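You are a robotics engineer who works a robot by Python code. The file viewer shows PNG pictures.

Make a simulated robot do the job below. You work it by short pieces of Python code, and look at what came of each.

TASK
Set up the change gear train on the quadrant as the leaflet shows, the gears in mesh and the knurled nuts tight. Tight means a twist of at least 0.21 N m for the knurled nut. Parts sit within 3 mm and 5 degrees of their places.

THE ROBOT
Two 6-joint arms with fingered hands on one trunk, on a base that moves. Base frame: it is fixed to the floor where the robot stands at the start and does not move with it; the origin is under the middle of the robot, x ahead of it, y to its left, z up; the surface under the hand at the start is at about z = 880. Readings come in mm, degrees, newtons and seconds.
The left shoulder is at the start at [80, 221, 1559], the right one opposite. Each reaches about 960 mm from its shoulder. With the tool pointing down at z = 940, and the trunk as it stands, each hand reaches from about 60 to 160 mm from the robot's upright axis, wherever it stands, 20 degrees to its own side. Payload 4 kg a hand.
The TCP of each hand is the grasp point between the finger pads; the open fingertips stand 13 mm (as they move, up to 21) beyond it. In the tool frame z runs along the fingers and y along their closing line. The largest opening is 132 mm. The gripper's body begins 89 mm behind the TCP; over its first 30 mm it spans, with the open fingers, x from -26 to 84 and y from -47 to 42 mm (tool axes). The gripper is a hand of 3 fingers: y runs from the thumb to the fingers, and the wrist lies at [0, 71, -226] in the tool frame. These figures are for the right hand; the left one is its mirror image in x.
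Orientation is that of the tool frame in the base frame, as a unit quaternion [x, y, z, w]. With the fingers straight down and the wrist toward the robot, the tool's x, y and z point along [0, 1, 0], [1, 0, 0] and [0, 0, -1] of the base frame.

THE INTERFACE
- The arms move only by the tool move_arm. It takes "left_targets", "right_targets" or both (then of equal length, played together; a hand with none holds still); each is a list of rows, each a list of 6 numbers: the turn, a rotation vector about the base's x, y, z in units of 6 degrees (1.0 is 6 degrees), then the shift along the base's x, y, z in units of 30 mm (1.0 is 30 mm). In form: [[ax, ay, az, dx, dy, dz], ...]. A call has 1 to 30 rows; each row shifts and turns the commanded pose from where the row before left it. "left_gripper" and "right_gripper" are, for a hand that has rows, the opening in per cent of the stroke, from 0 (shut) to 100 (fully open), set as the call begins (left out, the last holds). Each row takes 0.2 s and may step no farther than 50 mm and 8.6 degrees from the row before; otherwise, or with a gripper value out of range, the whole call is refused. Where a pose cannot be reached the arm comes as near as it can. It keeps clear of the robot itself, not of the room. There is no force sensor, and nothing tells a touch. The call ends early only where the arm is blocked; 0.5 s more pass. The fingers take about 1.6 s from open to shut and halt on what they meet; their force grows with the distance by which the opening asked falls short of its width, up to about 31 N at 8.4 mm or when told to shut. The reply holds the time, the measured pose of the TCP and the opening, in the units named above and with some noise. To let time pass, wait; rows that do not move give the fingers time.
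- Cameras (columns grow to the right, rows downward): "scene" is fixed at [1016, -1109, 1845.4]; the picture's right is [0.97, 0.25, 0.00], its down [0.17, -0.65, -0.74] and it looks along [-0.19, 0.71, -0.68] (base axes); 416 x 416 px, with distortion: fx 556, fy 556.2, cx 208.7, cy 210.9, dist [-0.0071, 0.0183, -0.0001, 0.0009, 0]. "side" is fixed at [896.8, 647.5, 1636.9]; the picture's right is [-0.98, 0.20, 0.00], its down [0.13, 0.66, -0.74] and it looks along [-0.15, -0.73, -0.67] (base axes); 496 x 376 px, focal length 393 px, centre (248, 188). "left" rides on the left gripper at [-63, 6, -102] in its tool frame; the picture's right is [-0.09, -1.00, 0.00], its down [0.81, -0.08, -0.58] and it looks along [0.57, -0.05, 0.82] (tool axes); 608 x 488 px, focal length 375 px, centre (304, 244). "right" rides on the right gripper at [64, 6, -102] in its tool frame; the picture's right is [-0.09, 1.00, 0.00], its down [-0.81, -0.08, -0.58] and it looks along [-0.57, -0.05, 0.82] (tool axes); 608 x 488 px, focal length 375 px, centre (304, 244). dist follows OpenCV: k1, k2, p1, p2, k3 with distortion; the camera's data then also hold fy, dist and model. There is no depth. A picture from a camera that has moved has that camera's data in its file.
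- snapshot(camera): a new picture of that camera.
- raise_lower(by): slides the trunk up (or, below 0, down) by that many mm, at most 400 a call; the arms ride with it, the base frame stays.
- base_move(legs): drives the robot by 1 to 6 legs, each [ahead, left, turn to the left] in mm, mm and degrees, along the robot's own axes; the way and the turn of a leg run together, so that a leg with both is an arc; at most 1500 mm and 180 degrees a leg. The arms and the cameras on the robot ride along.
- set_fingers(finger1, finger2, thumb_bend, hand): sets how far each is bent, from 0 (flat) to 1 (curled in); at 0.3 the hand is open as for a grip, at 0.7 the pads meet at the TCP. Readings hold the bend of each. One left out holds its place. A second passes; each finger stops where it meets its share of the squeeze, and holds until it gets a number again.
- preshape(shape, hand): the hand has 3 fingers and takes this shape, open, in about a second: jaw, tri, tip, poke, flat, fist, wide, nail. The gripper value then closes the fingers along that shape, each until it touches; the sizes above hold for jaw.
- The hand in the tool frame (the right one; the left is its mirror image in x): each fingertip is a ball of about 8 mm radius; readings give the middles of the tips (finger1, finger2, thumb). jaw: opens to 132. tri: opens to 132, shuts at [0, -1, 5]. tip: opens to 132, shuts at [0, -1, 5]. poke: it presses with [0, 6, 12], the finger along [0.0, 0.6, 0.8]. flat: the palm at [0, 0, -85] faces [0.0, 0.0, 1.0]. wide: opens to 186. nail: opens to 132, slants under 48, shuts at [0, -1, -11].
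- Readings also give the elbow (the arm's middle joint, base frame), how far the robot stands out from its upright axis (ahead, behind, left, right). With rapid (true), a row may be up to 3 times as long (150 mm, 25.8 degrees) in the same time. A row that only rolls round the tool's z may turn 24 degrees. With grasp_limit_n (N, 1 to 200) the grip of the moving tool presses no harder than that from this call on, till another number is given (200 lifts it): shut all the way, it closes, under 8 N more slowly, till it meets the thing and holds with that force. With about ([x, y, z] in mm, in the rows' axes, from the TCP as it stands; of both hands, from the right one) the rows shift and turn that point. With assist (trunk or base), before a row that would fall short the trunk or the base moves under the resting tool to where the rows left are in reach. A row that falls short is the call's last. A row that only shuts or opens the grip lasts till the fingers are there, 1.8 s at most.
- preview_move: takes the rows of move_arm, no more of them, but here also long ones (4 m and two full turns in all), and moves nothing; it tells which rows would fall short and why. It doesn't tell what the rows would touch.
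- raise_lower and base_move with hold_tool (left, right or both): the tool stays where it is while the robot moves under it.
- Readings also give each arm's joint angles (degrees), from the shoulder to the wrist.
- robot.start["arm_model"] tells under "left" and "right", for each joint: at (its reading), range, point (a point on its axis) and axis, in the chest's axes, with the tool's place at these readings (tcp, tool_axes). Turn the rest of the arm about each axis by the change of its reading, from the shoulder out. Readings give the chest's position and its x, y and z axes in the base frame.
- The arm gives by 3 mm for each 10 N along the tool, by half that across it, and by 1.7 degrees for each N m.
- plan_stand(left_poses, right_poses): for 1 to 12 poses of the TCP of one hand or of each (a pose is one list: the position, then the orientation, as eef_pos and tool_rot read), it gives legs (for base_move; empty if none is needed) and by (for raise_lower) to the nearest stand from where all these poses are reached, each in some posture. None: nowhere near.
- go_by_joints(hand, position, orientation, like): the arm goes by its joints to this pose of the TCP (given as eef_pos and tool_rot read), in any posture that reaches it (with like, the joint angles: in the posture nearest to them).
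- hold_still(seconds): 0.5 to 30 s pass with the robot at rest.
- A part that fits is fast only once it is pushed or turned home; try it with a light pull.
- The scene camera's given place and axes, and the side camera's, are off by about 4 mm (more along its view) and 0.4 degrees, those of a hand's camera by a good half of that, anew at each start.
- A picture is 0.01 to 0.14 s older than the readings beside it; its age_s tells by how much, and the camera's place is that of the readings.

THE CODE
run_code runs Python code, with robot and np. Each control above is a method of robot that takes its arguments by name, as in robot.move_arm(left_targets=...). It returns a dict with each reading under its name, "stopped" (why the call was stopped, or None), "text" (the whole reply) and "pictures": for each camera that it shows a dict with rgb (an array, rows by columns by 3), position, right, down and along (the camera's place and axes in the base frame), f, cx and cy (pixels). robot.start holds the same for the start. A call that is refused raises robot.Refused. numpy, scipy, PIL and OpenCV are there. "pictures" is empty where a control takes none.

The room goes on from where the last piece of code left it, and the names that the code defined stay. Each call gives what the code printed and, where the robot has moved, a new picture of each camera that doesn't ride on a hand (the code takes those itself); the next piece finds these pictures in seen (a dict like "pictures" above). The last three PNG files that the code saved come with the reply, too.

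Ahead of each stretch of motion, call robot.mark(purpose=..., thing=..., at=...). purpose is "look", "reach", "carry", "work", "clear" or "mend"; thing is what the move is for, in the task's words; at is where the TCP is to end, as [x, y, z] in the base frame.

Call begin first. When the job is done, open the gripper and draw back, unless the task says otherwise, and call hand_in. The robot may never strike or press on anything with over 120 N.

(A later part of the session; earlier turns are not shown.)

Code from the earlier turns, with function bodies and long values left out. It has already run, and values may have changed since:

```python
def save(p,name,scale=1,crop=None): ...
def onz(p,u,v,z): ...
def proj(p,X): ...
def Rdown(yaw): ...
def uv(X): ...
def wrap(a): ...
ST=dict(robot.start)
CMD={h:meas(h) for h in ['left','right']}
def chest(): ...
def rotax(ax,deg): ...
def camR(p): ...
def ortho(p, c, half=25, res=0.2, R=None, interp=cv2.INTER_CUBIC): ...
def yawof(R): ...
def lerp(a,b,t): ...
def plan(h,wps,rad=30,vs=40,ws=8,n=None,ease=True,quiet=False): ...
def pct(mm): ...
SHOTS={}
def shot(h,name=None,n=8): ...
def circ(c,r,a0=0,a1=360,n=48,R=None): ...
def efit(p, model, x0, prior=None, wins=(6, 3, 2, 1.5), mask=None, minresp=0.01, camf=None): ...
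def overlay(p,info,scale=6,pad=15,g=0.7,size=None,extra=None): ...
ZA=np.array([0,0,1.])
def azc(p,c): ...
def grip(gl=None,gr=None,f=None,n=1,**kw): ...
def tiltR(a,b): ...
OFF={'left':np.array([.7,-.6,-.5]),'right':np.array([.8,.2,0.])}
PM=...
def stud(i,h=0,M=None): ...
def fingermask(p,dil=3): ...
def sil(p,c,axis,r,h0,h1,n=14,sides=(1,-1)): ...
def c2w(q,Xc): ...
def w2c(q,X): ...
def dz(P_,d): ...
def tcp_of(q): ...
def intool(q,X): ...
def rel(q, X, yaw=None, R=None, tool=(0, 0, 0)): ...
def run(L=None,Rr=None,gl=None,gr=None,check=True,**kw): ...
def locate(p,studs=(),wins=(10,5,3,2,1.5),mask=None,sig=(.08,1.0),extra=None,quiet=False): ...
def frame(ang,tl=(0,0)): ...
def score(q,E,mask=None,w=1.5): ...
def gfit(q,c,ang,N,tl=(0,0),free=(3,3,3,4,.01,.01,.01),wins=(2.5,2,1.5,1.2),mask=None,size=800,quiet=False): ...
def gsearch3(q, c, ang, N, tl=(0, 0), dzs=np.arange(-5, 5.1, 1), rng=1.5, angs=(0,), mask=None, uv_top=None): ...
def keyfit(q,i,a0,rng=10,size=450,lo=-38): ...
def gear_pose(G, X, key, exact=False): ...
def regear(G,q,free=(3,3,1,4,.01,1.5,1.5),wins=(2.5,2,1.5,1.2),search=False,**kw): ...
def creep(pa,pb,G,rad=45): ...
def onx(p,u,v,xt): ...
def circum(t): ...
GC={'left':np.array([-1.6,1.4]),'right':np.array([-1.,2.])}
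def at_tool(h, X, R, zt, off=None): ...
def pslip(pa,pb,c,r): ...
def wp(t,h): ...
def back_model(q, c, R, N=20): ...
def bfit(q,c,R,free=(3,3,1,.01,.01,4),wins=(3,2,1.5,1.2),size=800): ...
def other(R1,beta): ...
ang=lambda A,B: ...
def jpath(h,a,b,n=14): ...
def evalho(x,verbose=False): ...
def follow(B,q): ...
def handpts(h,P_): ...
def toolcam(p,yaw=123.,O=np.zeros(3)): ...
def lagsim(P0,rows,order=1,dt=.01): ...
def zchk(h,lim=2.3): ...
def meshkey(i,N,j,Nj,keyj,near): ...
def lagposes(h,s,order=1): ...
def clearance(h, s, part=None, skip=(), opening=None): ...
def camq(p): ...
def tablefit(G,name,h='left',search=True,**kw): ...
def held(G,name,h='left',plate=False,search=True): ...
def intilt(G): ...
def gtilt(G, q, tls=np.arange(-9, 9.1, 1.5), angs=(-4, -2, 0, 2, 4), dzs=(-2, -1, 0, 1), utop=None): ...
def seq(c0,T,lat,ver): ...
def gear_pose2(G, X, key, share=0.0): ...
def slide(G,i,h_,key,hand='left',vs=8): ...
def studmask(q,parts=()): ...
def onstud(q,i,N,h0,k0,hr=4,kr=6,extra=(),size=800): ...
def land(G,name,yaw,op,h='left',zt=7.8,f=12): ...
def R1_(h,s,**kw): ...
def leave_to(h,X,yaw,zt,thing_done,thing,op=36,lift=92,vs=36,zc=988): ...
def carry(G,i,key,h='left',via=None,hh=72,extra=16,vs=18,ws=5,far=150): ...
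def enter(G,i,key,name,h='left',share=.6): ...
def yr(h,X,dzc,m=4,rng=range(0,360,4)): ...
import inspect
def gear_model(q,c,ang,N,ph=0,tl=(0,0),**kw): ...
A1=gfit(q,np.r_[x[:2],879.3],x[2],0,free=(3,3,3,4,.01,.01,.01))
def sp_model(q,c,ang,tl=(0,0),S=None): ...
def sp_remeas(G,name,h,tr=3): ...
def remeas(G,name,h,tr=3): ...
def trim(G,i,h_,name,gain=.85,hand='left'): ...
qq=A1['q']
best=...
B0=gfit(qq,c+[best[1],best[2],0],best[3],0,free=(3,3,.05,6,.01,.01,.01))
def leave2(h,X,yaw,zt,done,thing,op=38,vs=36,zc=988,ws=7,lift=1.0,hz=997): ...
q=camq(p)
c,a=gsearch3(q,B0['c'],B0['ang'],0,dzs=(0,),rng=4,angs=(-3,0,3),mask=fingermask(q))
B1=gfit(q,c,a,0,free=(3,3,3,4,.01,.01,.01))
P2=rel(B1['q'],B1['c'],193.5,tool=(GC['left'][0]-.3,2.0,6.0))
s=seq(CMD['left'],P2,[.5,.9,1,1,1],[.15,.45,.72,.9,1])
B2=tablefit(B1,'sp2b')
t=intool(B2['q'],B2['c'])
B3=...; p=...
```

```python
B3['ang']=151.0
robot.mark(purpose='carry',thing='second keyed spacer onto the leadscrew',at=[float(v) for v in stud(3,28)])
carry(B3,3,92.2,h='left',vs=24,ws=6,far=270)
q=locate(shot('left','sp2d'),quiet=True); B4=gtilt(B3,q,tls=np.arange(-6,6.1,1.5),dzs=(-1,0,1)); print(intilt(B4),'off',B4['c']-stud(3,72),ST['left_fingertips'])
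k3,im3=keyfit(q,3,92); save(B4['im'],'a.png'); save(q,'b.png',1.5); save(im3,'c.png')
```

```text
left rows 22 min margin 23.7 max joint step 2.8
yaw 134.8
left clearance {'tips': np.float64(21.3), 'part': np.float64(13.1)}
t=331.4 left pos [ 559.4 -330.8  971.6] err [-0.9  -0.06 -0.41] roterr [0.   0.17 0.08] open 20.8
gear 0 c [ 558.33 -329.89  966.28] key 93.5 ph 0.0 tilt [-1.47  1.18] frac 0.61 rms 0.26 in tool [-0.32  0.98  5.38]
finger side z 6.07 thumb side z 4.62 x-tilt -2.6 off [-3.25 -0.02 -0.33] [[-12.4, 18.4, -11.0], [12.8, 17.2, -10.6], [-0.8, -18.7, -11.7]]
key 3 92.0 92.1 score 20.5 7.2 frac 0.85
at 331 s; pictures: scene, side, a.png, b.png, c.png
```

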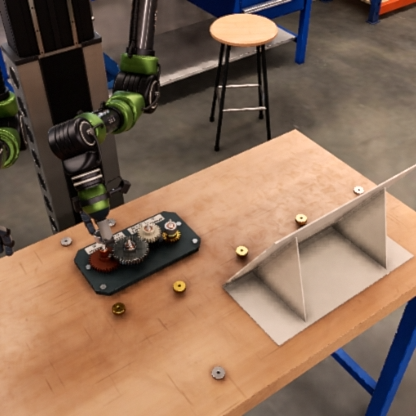

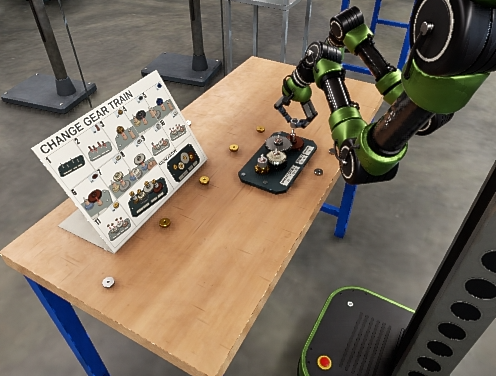

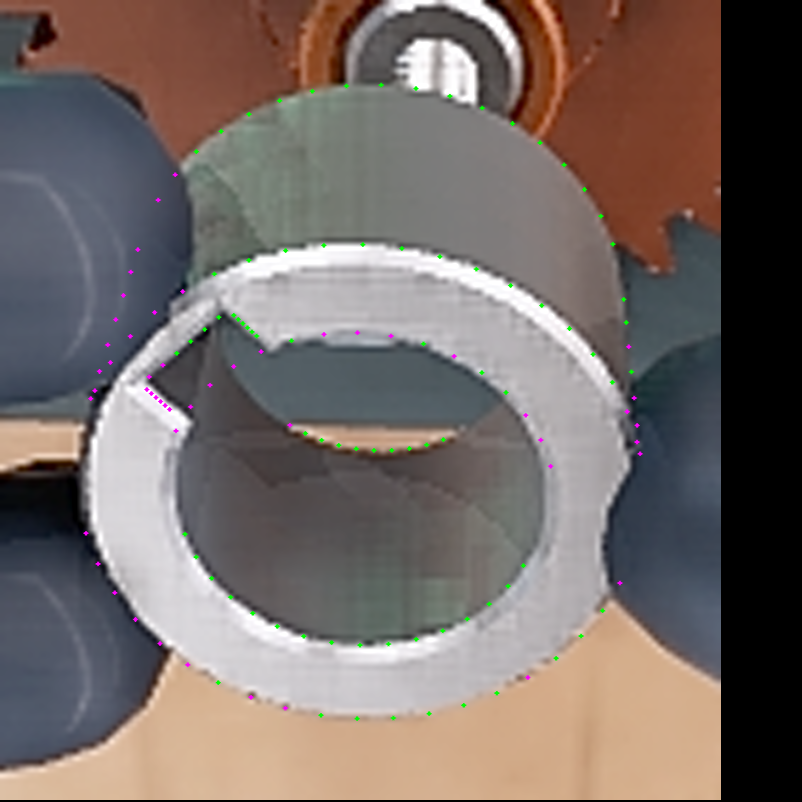

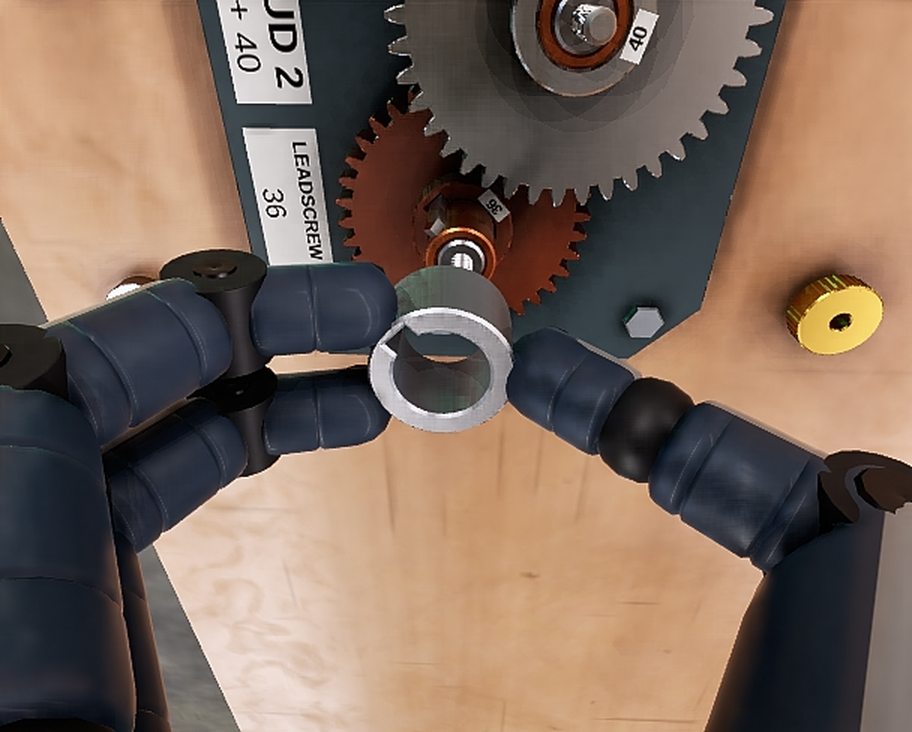

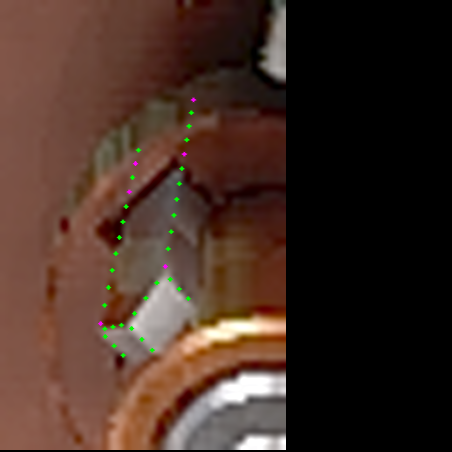

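```python
B4['ang']=93.0
B5=enter(B4,3,92.2,'sp2e',h='left',share=.8); save(B5['im'],'a.png'); save(B5['q'],'b.png',1.5)
```

```text
t=332.7 left pos [ 561.  -329.1  947. ] err [-1.29  1.71 -0.63] roterr [ 0.12 -0.05  0.07] open 20.8
spacer c [ 562.06 -328.1   941.87] key 92.1 tilt [0.04 0.14] frac 0.61 in tool [-0.91  1.61  5.72]
finger side z 6.23 thumb side z 5.16 x-tilt -2.1 off [0.49 1.77 0.47]
t=333.2 left pos [ 562.7 -329.   945.7] err [ 0.73  2.96 -0.96] roterr [0.18 0.1  0.07] open 20.8
spacer c [ 561.79 -328.5   940.31] key 92.2 tilt [-0.1   0.09] frac 0.61 in tool [-0.87  1.36  5.72]
off [ 0.22  1.37 -0.59]
t=333.8 left pos [ 560.6 -332.1  944.3] err [-1.23  0.75 -2.36] roterr [0.18 0.1  0.07] open 20.8
spacer c [ 560.85 -330.61  940.23] key 92.1 tilt [-0.11  0.04] frac 0.61 in tool [-0.97  1.4   5.73]
off [-0.72 -0.74 -0.08]
t=335.2 left pos [ 561.1 -330.7  935. ] err [-1.09  1.78 -2.53] roterr [0.18 0.09 0.22] open 20.8
spacer c [ 561.59 -329.68  930.34] key 92.2 tilt [-0.18  0.19] frac 0.62 in tool [-0.86  1.4   5.69]
finger side z 6.24 thumb side z 5.08 x-tilt -2.3 off [ 0.02  0.19 -0.76]
at 335 s; pictures: scene, side, a.png, b.png
```

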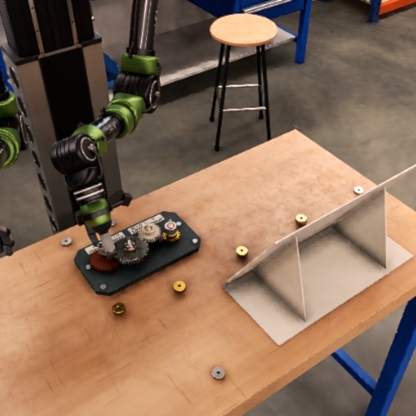

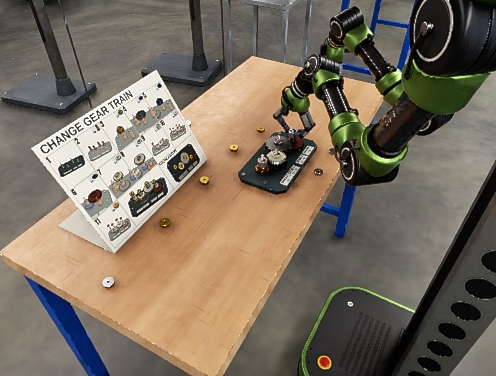

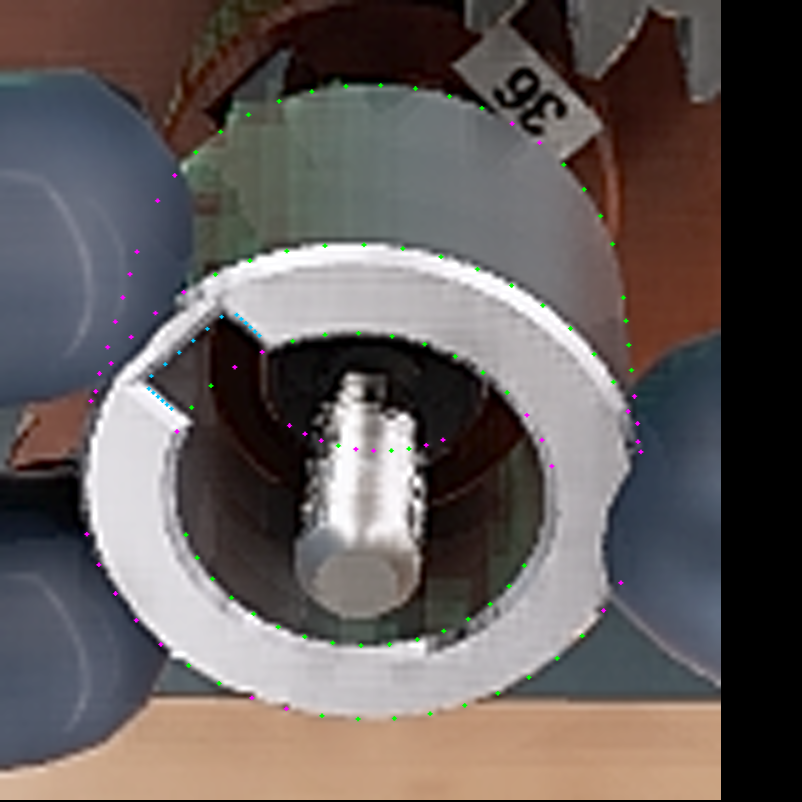

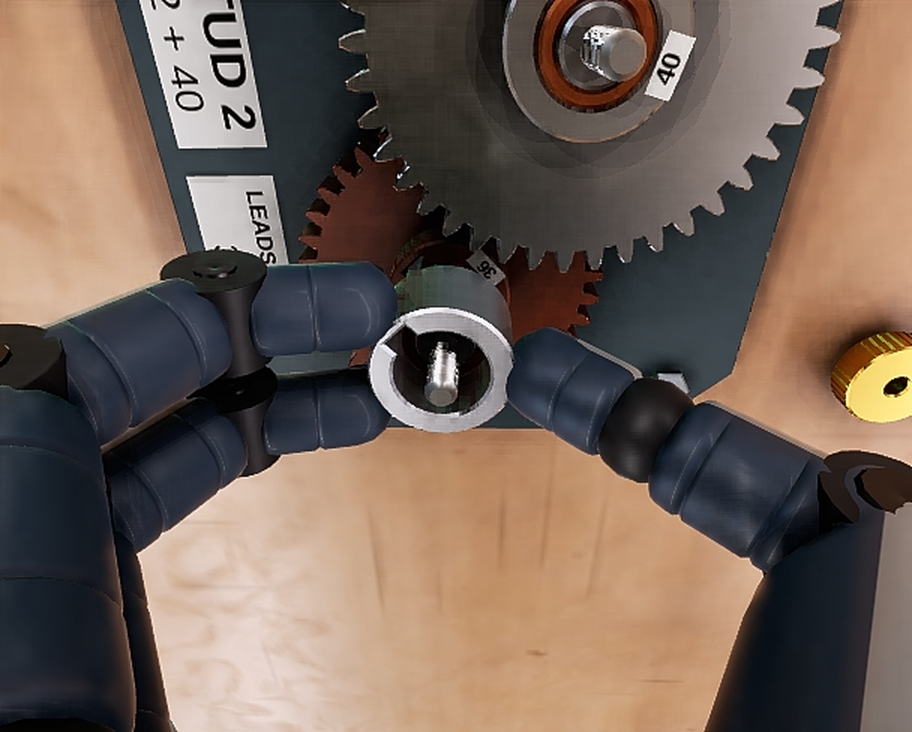

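```python
slide(B5,3,22.4,92.2,hand='left',vs=5)
B6=remeas(B5,'sp2g','left'); print(B6['c']-stud(3,0),ST['left_fingertips']); save(B6['im'],'a.png'); save(B6['q'],'b.png',1.5)
c0,C0=chest()
for n_,X in dict(w1=(1107.8,84.1),w2=(879.9,-539.0),w3=(438.2,-286.6),w4=(515.8,-197.4),n1=(974.6,-71.8),n2=(856.3,-218.7),n3=(745.7,-356.1),n4=(638.4,-444.5)).items():
    print(n_,np.round(uv(np.r_[X,880])),'L',yr('left',np.r_[X,880],0),'R',yr('right',np.r_[X,880],0))
print(ST['stands out'],ST['robot x, y, heading'],ST['chest position'])
```

```text
t=336.4 left pos [ 562.  -330.9  923. ] err [-0.18  1.68 -1.19] roterr [0.18 0.1  0.05] open 20.8
spacer c [ 561.65 -330.78  917.81] key 92.2 tilt [-0.19  0.13] frac 0.54 in tool [-0.95  1.39  5.75]
[ 0.07 -0.91 23.21] [[-12.4, 18.4, -11.0], [12.8, 17.2, -10.6], [-0.8, -18.7, -11.7]]
w1 [777. 795.] L [(68, 156), (180, 268)] R -
w2 [ 153. 1021.] L - R -
w3 [ 62. 520.] L [(0, 72), (92, 196), (328, 356)] R [(48, 132), (152, 236)]
w4 [180. 522.] L [(0, 80), (100, 192), (348, 356)] R [(68, 156), (176, 260)]
n1 [571. 793.] L [(24, 136), (160, 272)] R -
n2 [383. 797.] L [(0, 116), (140, 260), (356, 356)] R [(96, 160), (180, 244)]
n3 [207. 800.] L [(16, 100), (124, 208)] R [(20, 144), (168, 288)]
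n4 [ 70. 775.] L [(52, 92), (108, 148)] R [(24, 132), (152, 260)]
[549.0, 290.0, 320.0, 466.0] [308.9, 99.3, -41.3] [314.1, 95.7, 1458.5]
at 336 s; pictures: scene, side, a.png, b.png
```

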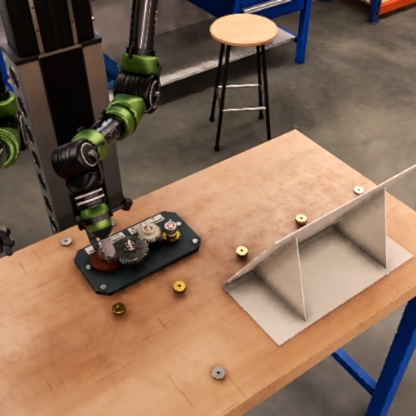

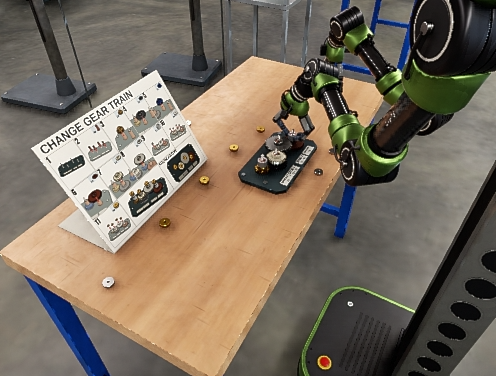

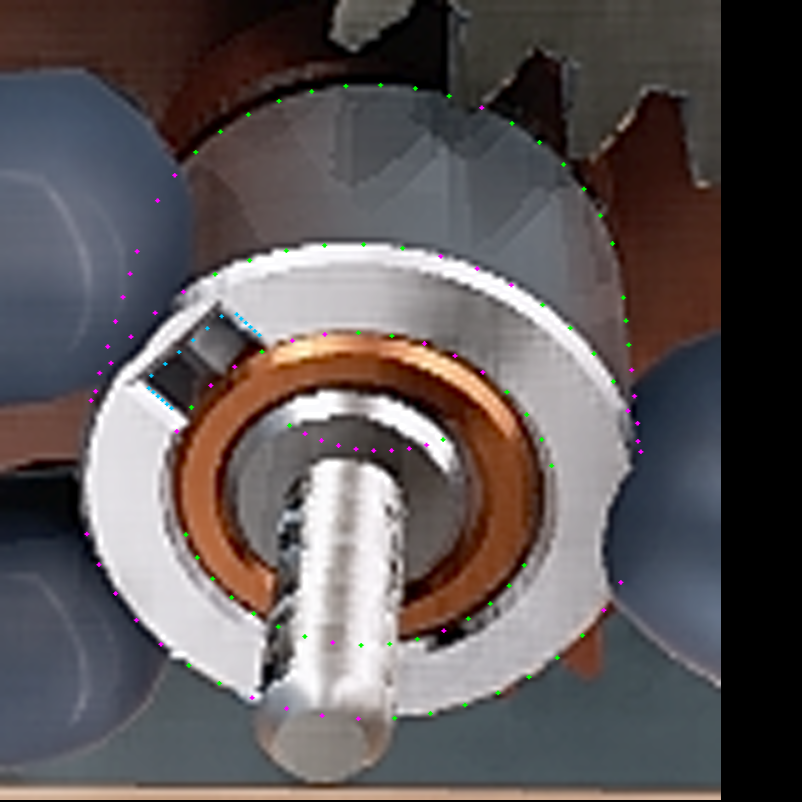

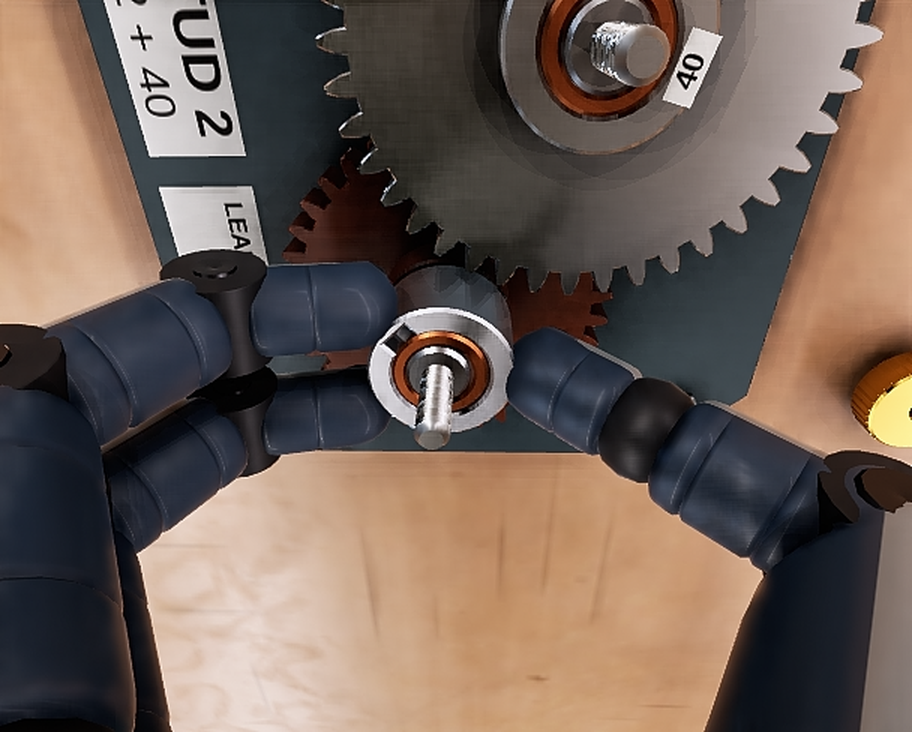

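```python
tc=toolcam(SHOTS['sp2a']) if len(inspect.signature(toolcam).parameters)==1 else None
print({k:v for k,v in tc.items() if k in('position','right','down','along','f','cx','cy')} if tc else None)
print({k:v for k,v in PM.items()})
```

```text
None
{'yaw': np.float64(0.057116262592135224), 'z': np.float64(894.6022639372318), 'lu0': np.float64(270.6081708531271), 'lu1': np.float64(223.20102259882046), 'lu2': np.float64(161.01106163428435), 'lu3': np.float64(108.28414445875033), 'lw': np.float64(45.89956280569704), 'lv0': np.float64(575.4519394973786), 'lv1': np.float64(597.3858553957882), 'u0': np.float64(49.96499570000646), 'u1': np.float64(329.4303535809954), 'v0': np.float64(569.5470658418744), 'v1': np.float64(725.9589932623157), 'ch': np.float64(21.93597031166052), 'zo': np.float64(-1.1239961419452542), 's0u': np.float64(270.57855649119364), 's0v': np.float64(666.2649647337624), 's1u': np.float64(223.26836431346413), 's1v': np.float64(644.1006368148935), 's2u': np.float64(161.05270295762963), 's2v': np.float64(666.7834431240746), 's3u': np.float64(108.28574074904724), 's3v': np.float64(642.1470939137505), 'hs': np.float64(44.56741168408697), 'ht': np.float64(62.33883947755728), 'rs': np.float64(5.898591731430563), 'rt': np.float64(2.9223136638191853)}
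at 336 s; pictures: none, as the robot has not moved
```

```python
qq=camq(SHOTS['sp2a'])
def onx(qq,u,v,x0):
    a=intool(qq,qq['position']); b=intool(qq,onz(qq,u,v,800.)); t=(x0-a[0])/(b[0]-a[0]); return a+t*(b-a)
print('thumb centre tip/joint',onx(qq,592/1.5,375/1.5,-1.5),onx(qq,693/1.5,437/1.5,-1.5))
print('thumb underside',[np.round(onx(qq,u/1.5,v/1.5,-4)) for u,v in((600,331),(640,352),(688,384),(735,405),(800,436),(875,475))])
print('finger centre tip/joint',onx(qq,305/1.5,302/1.5,-13.5),onx(qq,165/1.5,310/1.5,-13.5))
print('finger underside',[np.round(onx(qq,u/1.5,v/1.5,-16)) for u,v in((320,257),(265,259),(212,262),(100,288),(0,330))])
for n_ in ('sp1e','sp2d','g40s','sp2g'):
    pass
# washers in pictures taken so far
def wloc(name,X,half=22):
    qq=locate(SHOTS[name],quiet=True); return ortho(qq,np.r_[X,886.3],half=half,res=.11)
save(np.hstack([wloc('sp1e',(438.2,-286.6)),wloc('sp1f1',(438.2,-286.6))]),'a.png')
print(list(SHOTS))
```

```text
thumb centre tip/joint [ -1.5  -27.51  -9.59] [ -1.5  -42.05 -26.1 ]
thumb underside [array([ -4., -31.,   3.]), array([ -4., -38.,  -4.]), array([ -4., -45., -14.]), array([ -4., -51., -19.]), array([ -4., -60., -27.]), array([ -4., -68., -35.])]
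finger centre tip/joint [-13.5   27.27 -11.17] [-13.5   48.83 -17.65]
finger underside [array([-16.,  27.,   3.]), array([-16.,  37.,  -0.]), array([-16.,  46.,  -4.]), array([-16.,  59., -16.]), array([-16.,  66., -31.])]
['hA', 'hD', 'gA', 'hD2', 'gA2', 'gD', 'cA', 'cD', 'D_s3', 'waitA', 'D_s3b', 'D_s3c', 'D_rel', 'hC', 'gC', 'cC', 'C_s0', 'C_in', 'C_in2', 'C_rel', 'A_s1', 'A_in', 'A_in2', 'A_in3', 'A_rel', 'hB', 'gB', 'cB', 'B_s2', 'B_sh', 'B_in', 'B_rel', 'h20', 'g20', 'g20b', 'c20', 'g20c', 'c20b', 'nail_open', 'nail40', 'n20', 'n20b', 'n20c', 'c20a', '20_s0', '20_re', '20_re2', '20_re3', 'c20d', '20_h', '20_re4', '20_re5', '20_re5b', '20_re6', '20_re7', 'c20e', 'c20f', 'c20g', 'c20h', '20_h2', '20_up', '20_b1', '20_b2', '20_b3', 'ho_l', 'ho_r', 'ho_l2', 'ho_r2', 'ho_l3', 'ho_r3', 'ho_r4', 'ho_r5', '20_r1', 'h32', '20_r2', '20_r3', '20_r4', '20_r5', 'g32a', 'g32b', 'g32c', 'g32d', 'g32e', 'g32f', 'g32g', 'g32h', 'g32i', 'g32j', 'g32k', 'g32l', 'g32m', 'g22a', 'g22b', 'g22bc', 'g22d', 'g22e', 'g22f1', 'g22ft0', 'g22f2', 'g22g', 'g36a', 'g36b', 'g36bc', 'g36d', 'g36e', 'g36f1', 'g36ft0', 'g36f2', 'g36g', 'g36h', 'g26a', 'g26b', 'g26bc', 'g26d', 'g26e', 'g26f1', 'g26f2', 'g26g', 'g40a', 'sp1a', 'g40b', 'g40c', 'g40cc', 'g40d', 'g40e', 'g40f', 'g40g', 'g40h', 'g40hc', 'g40i', 'g40j', 'g40k', 'g40l', 'g40m', 'g40n', 'g40o', 'g40p', 'g40q1', 'g40q2', 'g40r', 'g40s', 'sp1b', 'sp1c', 'sp1d', 'sp1e', 'sp1f1', 'sp1f2', 'sp1g', 'sp2a', 'sp2b', 'sp2c', 'sp2d', 'sp2e1', 'sp2et0', 'sp2et1', 'sp2e2', 'sp2g']
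at 336 s; pictures: a.png
```

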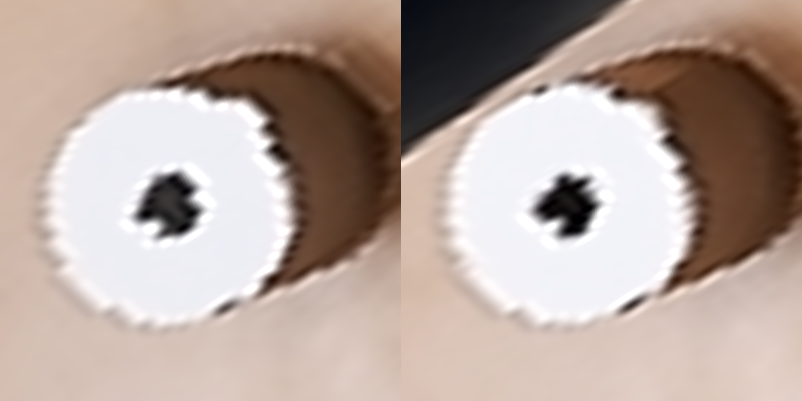

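```python
WD=dict(R=13.0,hh=7.5,rb=3.3,ch=.5); ND=dict(R=14.0,hh=14.5,rb=3.0,ch=.6)
def disc_model(q,c,tl,D):
    R=frame(0,tl); ax=R[:,2]; top=c+ax*D['hh']; a=azc(q,c); ch=D['ch']
    def arc(cen,r,a0,a1,n): return circ(cen,r,a0,a1,n,R)+(0,)
    E=[arc(c+ax*ch,D['R'],a-70,a+70,22),arc(top-ax*ch,D['R'],a+100,a+260,26),arc(top-ax*ch,D['R'],a-75,a+75,22),arc(top,D['rb']+.4,a-70,a+70,10),arc(top-ax*.4,D['rb'],a+110,a+250,10)]
    return E+[s_[:2]+(0,) for s_ in sil(q,c,ax,D['R'],1.2,D['hh']-1.2,4)]
def dfit(q,c,D,tl=(0,0),rng=3,step=.5,fz=True,ft=False,size=False,mask=None,wins=(2.5,1.8,1.3),quiet=False,zsd=1.5):
    m=fingermask(q,3) if mask is None else mask; c=np.array(c,float); g=np.arange(-rng,rng+.01,step)
    if rng: _,dx,dy=max([(score(q,disc_model(q,c+[dx,dy,0],tl,D),m),dx,dy) for dx in g for dy in g]); c=c+[dx,dy,0]
    def un(x):
        D2=dict(D,R=x[5],hh=x[6],rb=x[7]) if size else D
        return np.r_[x[:2],x[2] if fz else c[2]],(x[3:5] if ft else np.array(tl,float)),D2
    x,inf=efit(q,lambda x:disc_model(q,*un(x)),np.r_[c,tl,D['R'],D['hh'],D['rb']],prior=np.array([5,5,zsd,4,4,2,3,1.]),wins=wins,mask=m)
    c2,t2,D2=un(x)
    if not quiet: print('disc c',c2,'tilt',t2,{k:round(v,2) for k,v in D2.items()} if size else '','frac %.2f rms %.2f'%(inf['frac'],inf['rms']),'in tool',intool(q,c2))
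    return dict(c=c2,tl=t2,D=D2,q=q,inf=inf,ang=0.,N=0,im=overlay(q,inf,size=700,pad=16))
leave2('left',np.array([515.8,-197.4,879.3]),175,42,'second keyed spacer','first washer',op=38,zc=985,vs=30)
p=shot('left','w4a'); q=camq(p); save(p,'b.png',1.5)
W=dfit(q,[515.8,-197.4,879.3],WD,rng=5,step=1,fz=False,size=True,wins=(4,2.5,1.8,1.3)); save(W['im'],'a.png')
```

```text
t=337.2 left pos [ 561.5 -332.7  923.9] err [-0.68 -0.12 -1.29] roterr [0.18 0.1  0.05] open 29.2
29.2
left rows 12 min margin 6.2 max joint step 6.7
left clearance {'tips': np.float64(6.8)}
t=340.1 left pos [ 515.6 -198.4  919.1] err [-0.26 -0.28 -2.2 ] roterr [0.08 0.08 0.22] open 38.6
disc c [ 514.98 -200.99  879.3 ] tilt [0. 0.] {'R': np.float64(13.73), 'hh': np.float64(0.96), 'rb': np.float64(3.37), 'ch': 0.5} frac 0.89 rms 0.22 in tool [ 2.5   2.06 40.  ]
at 340 s; pictures: scene, side, b.png, a.png
```

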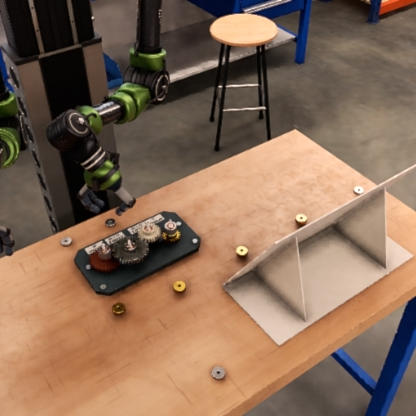

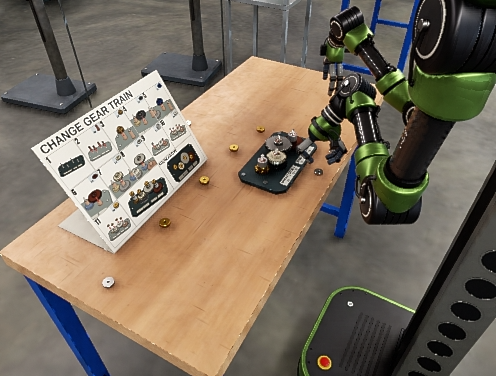

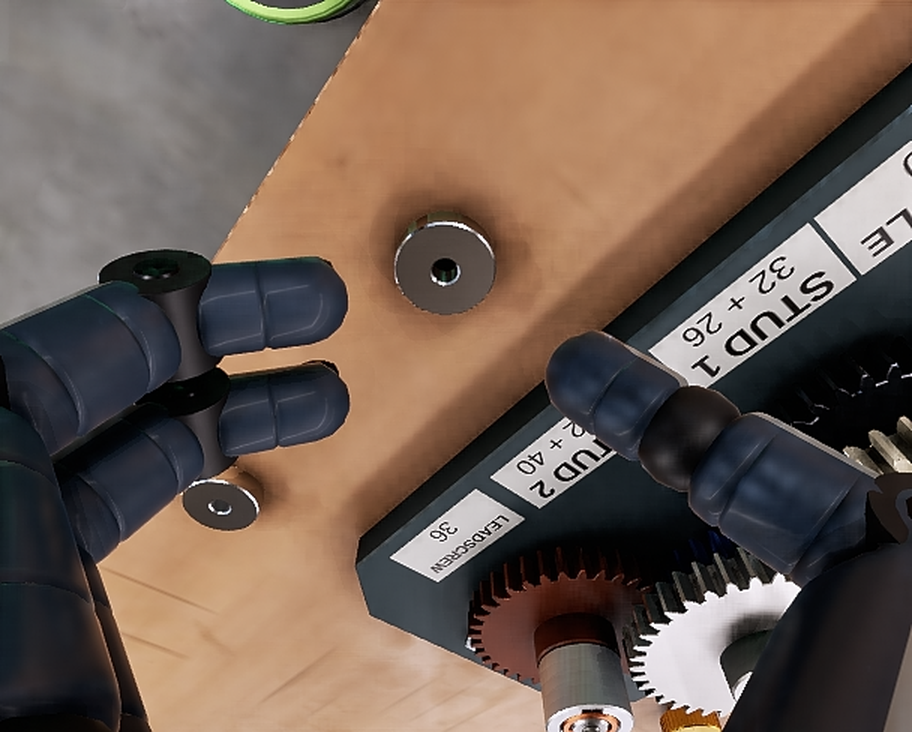

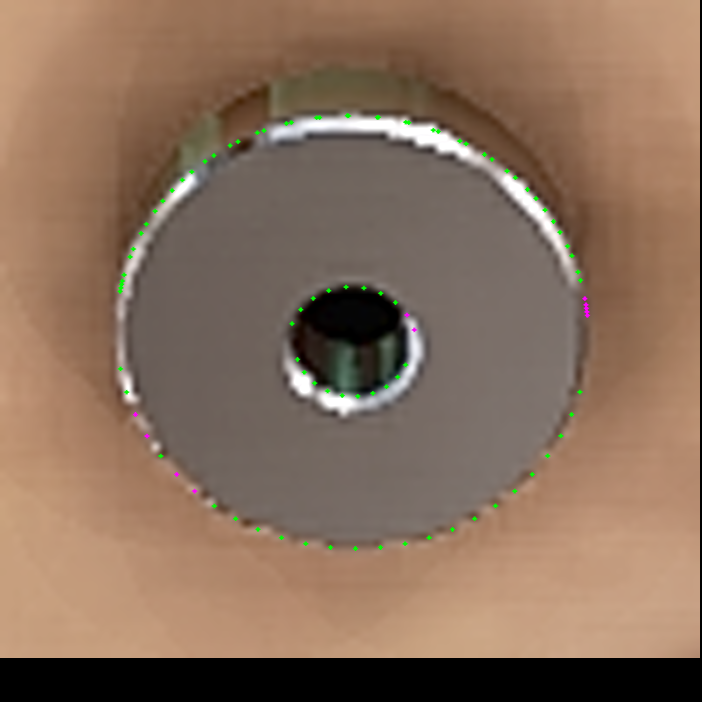

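```python
ql=locate(p)
for qq in (q,ql):
    u=proj(q,W['c']+[0,0,.96]); c=onz(qq,*u,879.3+7.5)-[0,0,7.5]
    W1=dfit(qq,c,dict(WD,hh=7.5,rb=3.25),rng=0,fz=False,size=True,wins=(1.5,1.2,1.0))
save(W1['im'],'a.png')
```

```text
locate [ 0.11 -0.02 -0.05  0.64 -0.26  0.11] inliers 139 of 142 rms 0.1 sd [0.21 0.14 0.23] tcp-cmd [ 2.03 -0.83 -1.89]
disc c [ 515.15 -197.62  879.3 ] tilt [0. 0.] {'R': np.float64(12.99), 'hh': np.float64(8.04), 'rb': np.float64(3.2), 'ch': 0.5} frac 0.90 rms 0.25 in tool [-0.87  2.17 40.  ]
disc c [ 515.8  -197.61  879.3 ] tilt [0. 0.] {'R': np.float64(12.99), 'hh': np.float64(8.07), 'rb': np.float64(3.2), 'ch': 0.5} frac 0.90 rms 0.24 in tool [-1.15  2.2  40.11]
at 340 s; pictures: a.png
```

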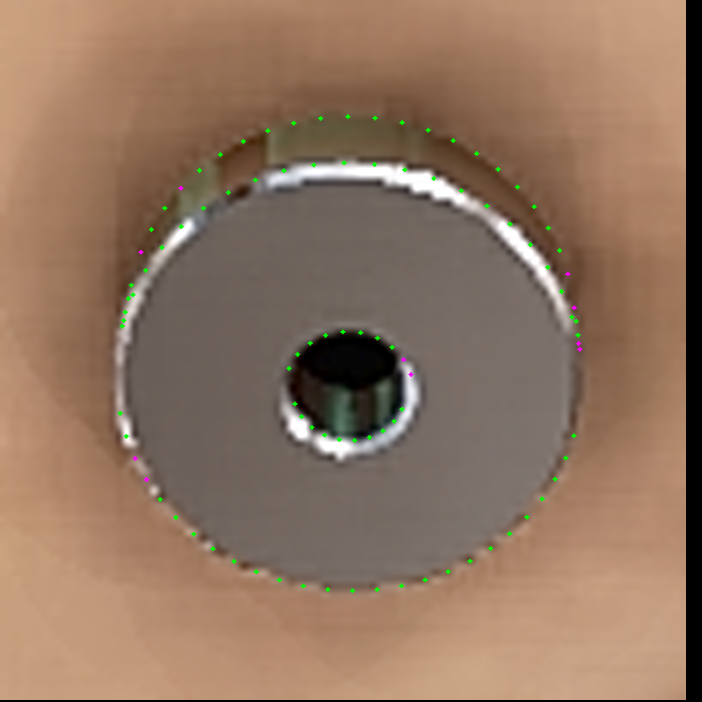

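```python
WD=dict(R=13.0,hh=8.0,rb=3.2,ch=.5)
def dland(W,yaw,name,h,zt,loc=False):
    P2=rel(W['q'],W['c'],yaw,tool=(GC[h][0],2.0,zt)); s=seq(CMD[h],P2,[.6,1,1,1,1],[.2,.55,.8,.94,1]); R1_(h,s)
    p=shot(h,name); q=locate(p,quiet=True) if loc else camq(p); W2=dfit(q,W['c'],W['D'],rng=2,wins=(1.8,1.3,1.1)); print(ST[h+'_fingertips']); return W2
W1['D']=WD
W2=dland(W1,175,'w4b','left',-.9,loc=True); save(W2['im'],'a.png'); save(W2['q'],'b.png',1.5)
```

```text
t=341.5 left pos [ 514.7 -197.3  878.7] err [-0.92  1.25 -1.59] roterr [0.08 0.08 0.22] open 38.6
disc c [ 515.74 -197.46  879.73] tilt [0. 0.]  frac 0.86 rms 0.30 in tool [-0.93  1.07 -0.19]
[[-11.7, 27.5, -10.2], [12.4, 27.4, -10.9], [-0.1, -27.8, -12.2]]
at 342 s; pictures: scene, side, a.png, b.png
```

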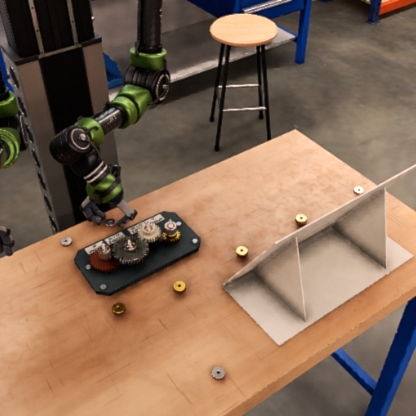

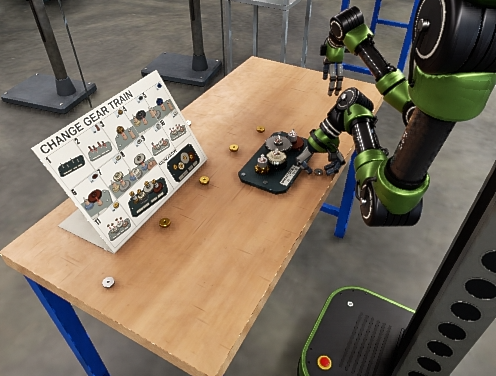

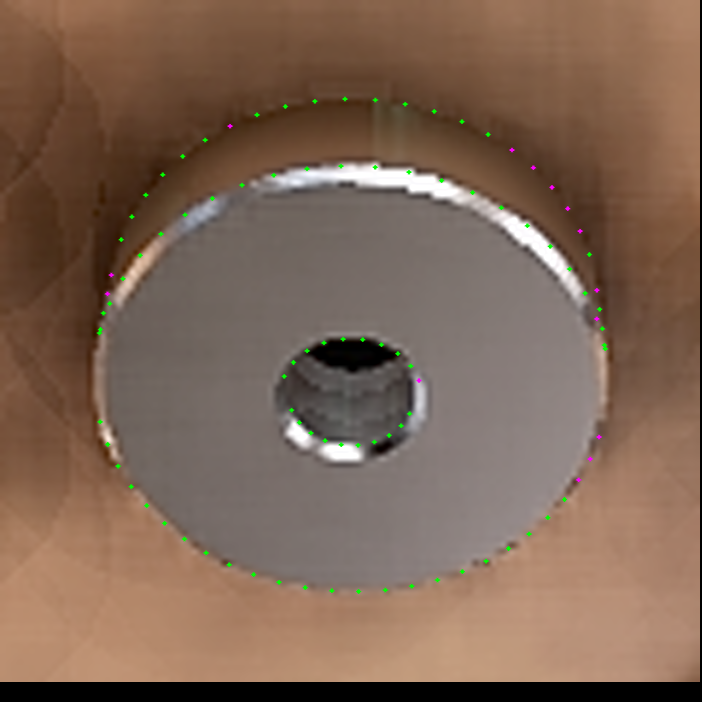

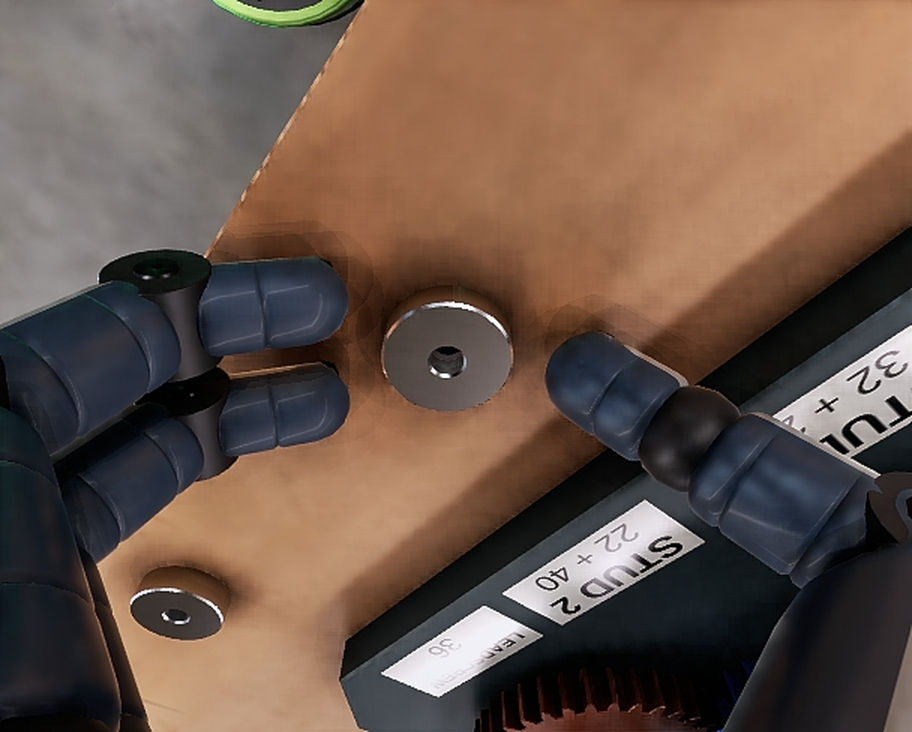

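```python
T=dz(CMD['left'],-1.5); run([T]); 
grip(gl=0,f=5); print(circum(ST['left_fingertips']),ST['left_opening'])
p=shot('left','w4c'); q=locate(p,quiet=True); W3=dfit(q,W2['c'],WD,rng=2,ft=True,wins=(1.8,1.3,1.1)); save(W3['im'],'a.png'); save(p,'b.png',1.5)
```

```text
t=341.9 left pos [ 515.  -197.3  878.2] err [-0.62  1.25 -0.59] roterr [0.   0.   0.22] open 38.2
t=343.5 left pos [ 513.6 -196.6  879.5] err [-2.02  1.95  0.71] roterr [-0.08  0.08  0.06] open 19.3
left tips [[-11.5, 17.0, -11.1], [11.6, 17.3, -11.4], [0.1, -18.9, -11.8]] [0.71, 0.71, 0.48]
[ 0.3  1.5 11.4] 19.3
disc c [ 515.31 -197.19  880.06] tilt [0.18 0.74]  frac 0.62 rms 0.30 in tool [-1.2   1.07 -1.34]
at 344 s; pictures: scene, side, a.png, b.png
```

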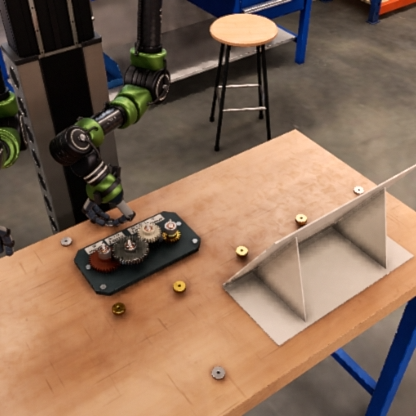

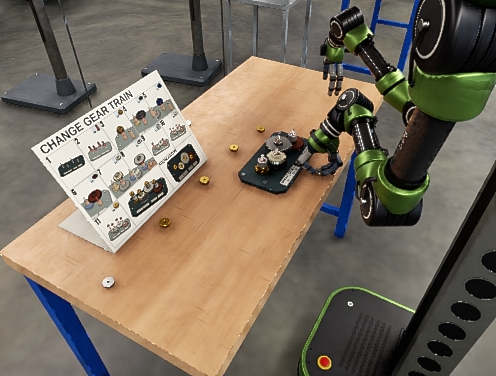

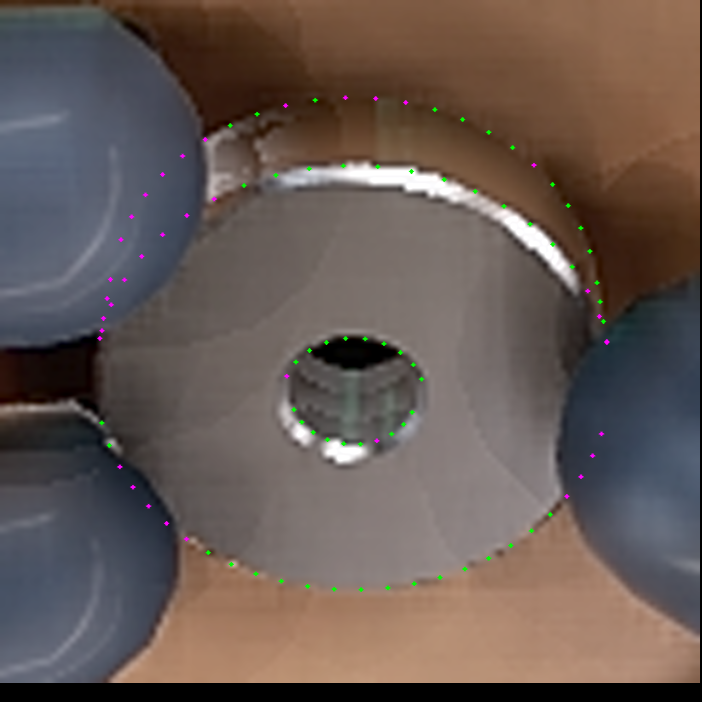

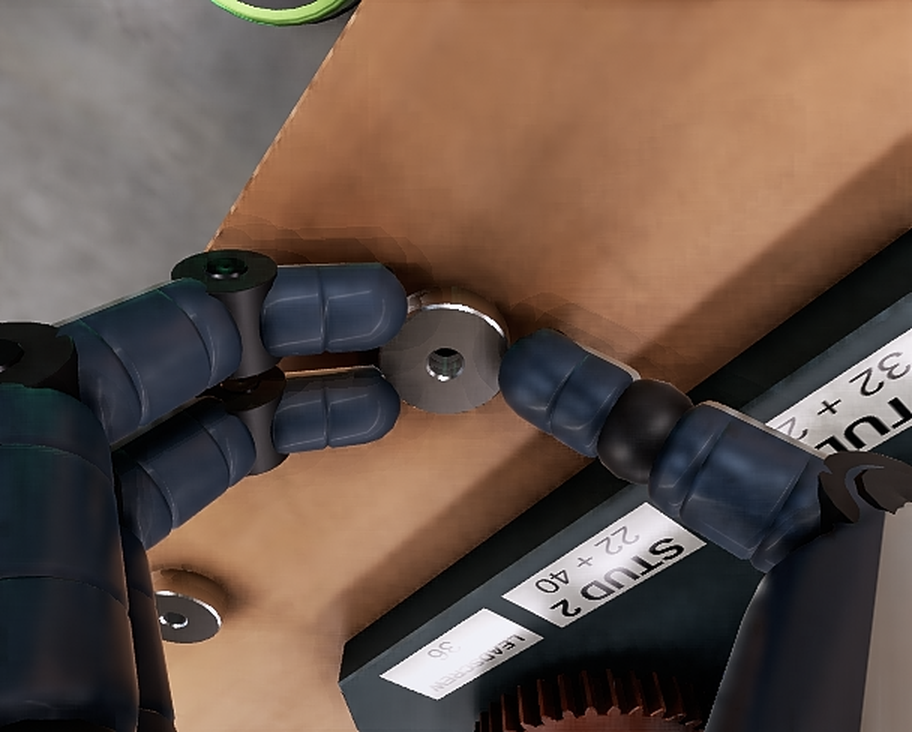

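```python
robot.mark(purpose='carry',thing='first washer onto stud 1',at=[float(v) for v in stud(1,45)])
T=CMD['left']; run([dz(T,3),dz(T,10),dz(T,18)])
def dremeas(W,name,h,loc=True,rng=1.5,quiet=False):
    p=shot(h,name); q=locate(p,quiet=True) if loc else camq(p); qa=W['q']; M=camR(q)@camR(qa).T; a=(M@frame(0,W['tl']))[:,2]
    W2=dfit(q,c2w(q,w2c(qa,W['c'])),W['D'],tl=np.degrees([-a[1],a[0]]),rng=rng,ft=True,wins=(1.8,1.3,1.1),quiet=quiet); return W2
W4=dremeas(W3,'w4d','left'); print(intilt(W4),ST['left_fingertips'],ST['left_opening']); save(W4['im'],'a.png'); save(W4['q'],'b.png',1.5)
```

```text
t=344.9 left pos [ 515.9 -197.4  894.6] err [ 0.28  1.15 -2.19] roterr [0.01 0.16 0.06] open 18.9
disc c [ 516.16 -196.76  897.18] tilt [-0.56  0.06]  frac 0.62 rms 0.24 in tool [-1.35  0.98 -1.1 ]
finger side z -1.10 thumb side z -1.09 x-tilt -0.6 [[-11.5, 17.0, -11.1], [11.6, 17.3, -11.4], [0.1, -18.9, -11.8]] 18.9
at 345 s; pictures: scene, side, a.png, b.png
```

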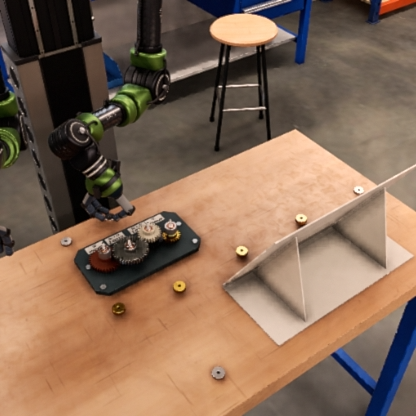

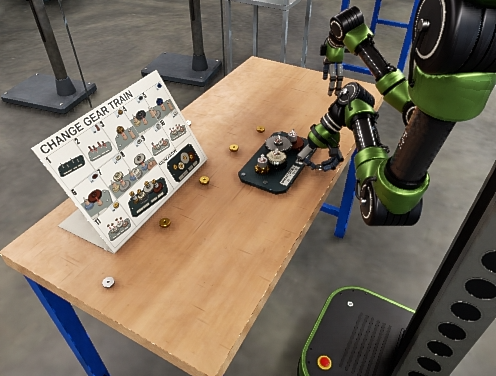

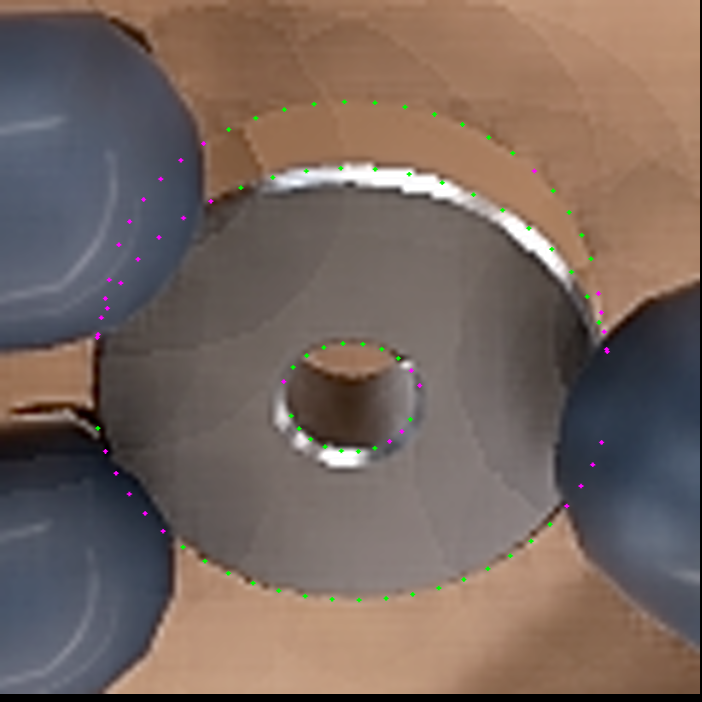

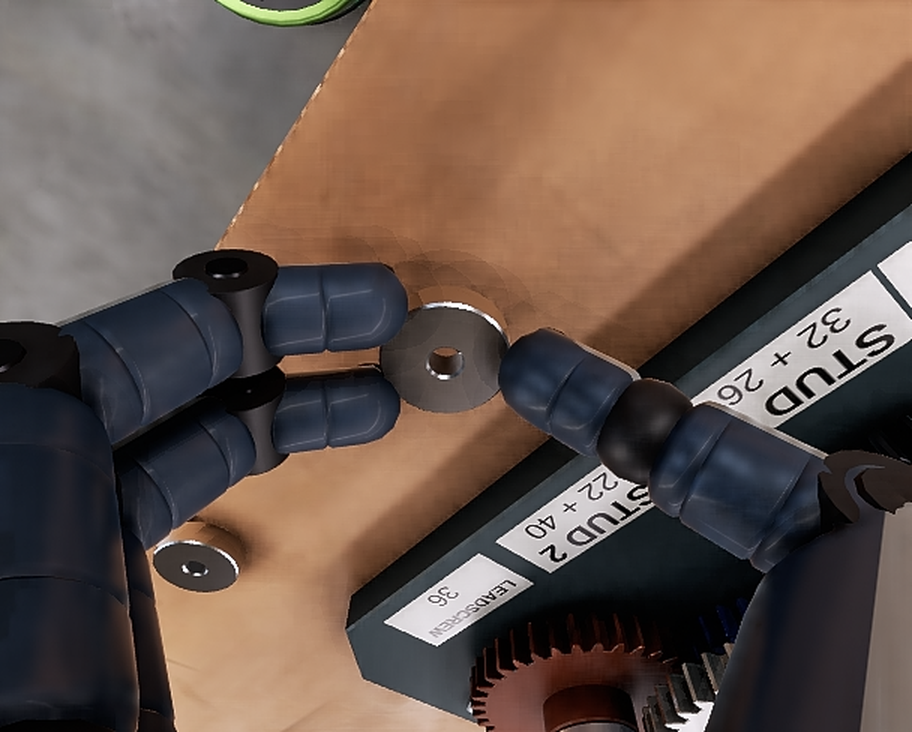

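```python
def dpose(W,X,yaw,share=0.,exact=True):
    q=W['q']; h=q['hand']; T=tcp_of(q); R=q['cmd'][1]; b=R.T@(W['c']-T); Rl=tiltR(*W['tl']).T@R; Rl=rotax(ZA,wrap(yaw-yawof(Rl)))@Rl
    Rn=lerp((T,Rdown(yaw)),(T,Rl),share)[1]
    return (np.asarray(X)-Rn@b-((T-q['cmd'][0]) if exact else OFF[h]),Rn)
def dcarry(W,i,yaw,h,hh=86,rise=30,vs=20,ws=6,far=110,top=8):
    hov=dpose(W,stud(i,hh),yaw,exact=False); c0=CMD[h]; d=np.linalg.norm(hov[0][:2]-c0[0][:2]); t=max(.15,1-far/d)
    mid=lerp(c0,hov,t); mid=(np.r_[mid[0][:2],hov[0][2]+top],mid[1])
    s=plan(h,[dz(c0,rise),mid,dz(hov,top),hov],rad=[15,35,6],vs=vs,ws=ws)
    b=intool(W['q'],W['c']); assert clearance(h,s,part=(14,b[2],3),skip=(i,))>9
    return s
s=dcarry(W4,1,148,'left',rise=25,vs=16); run(s)
W5=dremeas(W4,'w4e','left'); print(intilt(W5),W5['c']-stud(1,86)); save(W5['im'],'a.png'); save(W5['q'],'b.png',1.5)
```

```text
left rows 15 min margin 7.5 max joint step 4.2
left clearance {'tips': np.float64(27.3), 'part': np.float64(26.0)}
t=348.2 left pos [ 635.6 -242.6  977.9] err [-0.21  1.04 -1.6 ] roterr [0.1  0.06 0.05] open 17.8
disc c [ 635.42 -243.29  978.76] tilt [1.49 3.6 ]  frac 0.58 rms 0.24 in tool [-0.85  1.3   0.  ]
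finger side z -1.27 thumb side z 1.41 x-tilt -0.6 [-1.47 -0.33 -1.85]
at 348 s; pictures: scene, side, a.png, b.png
```

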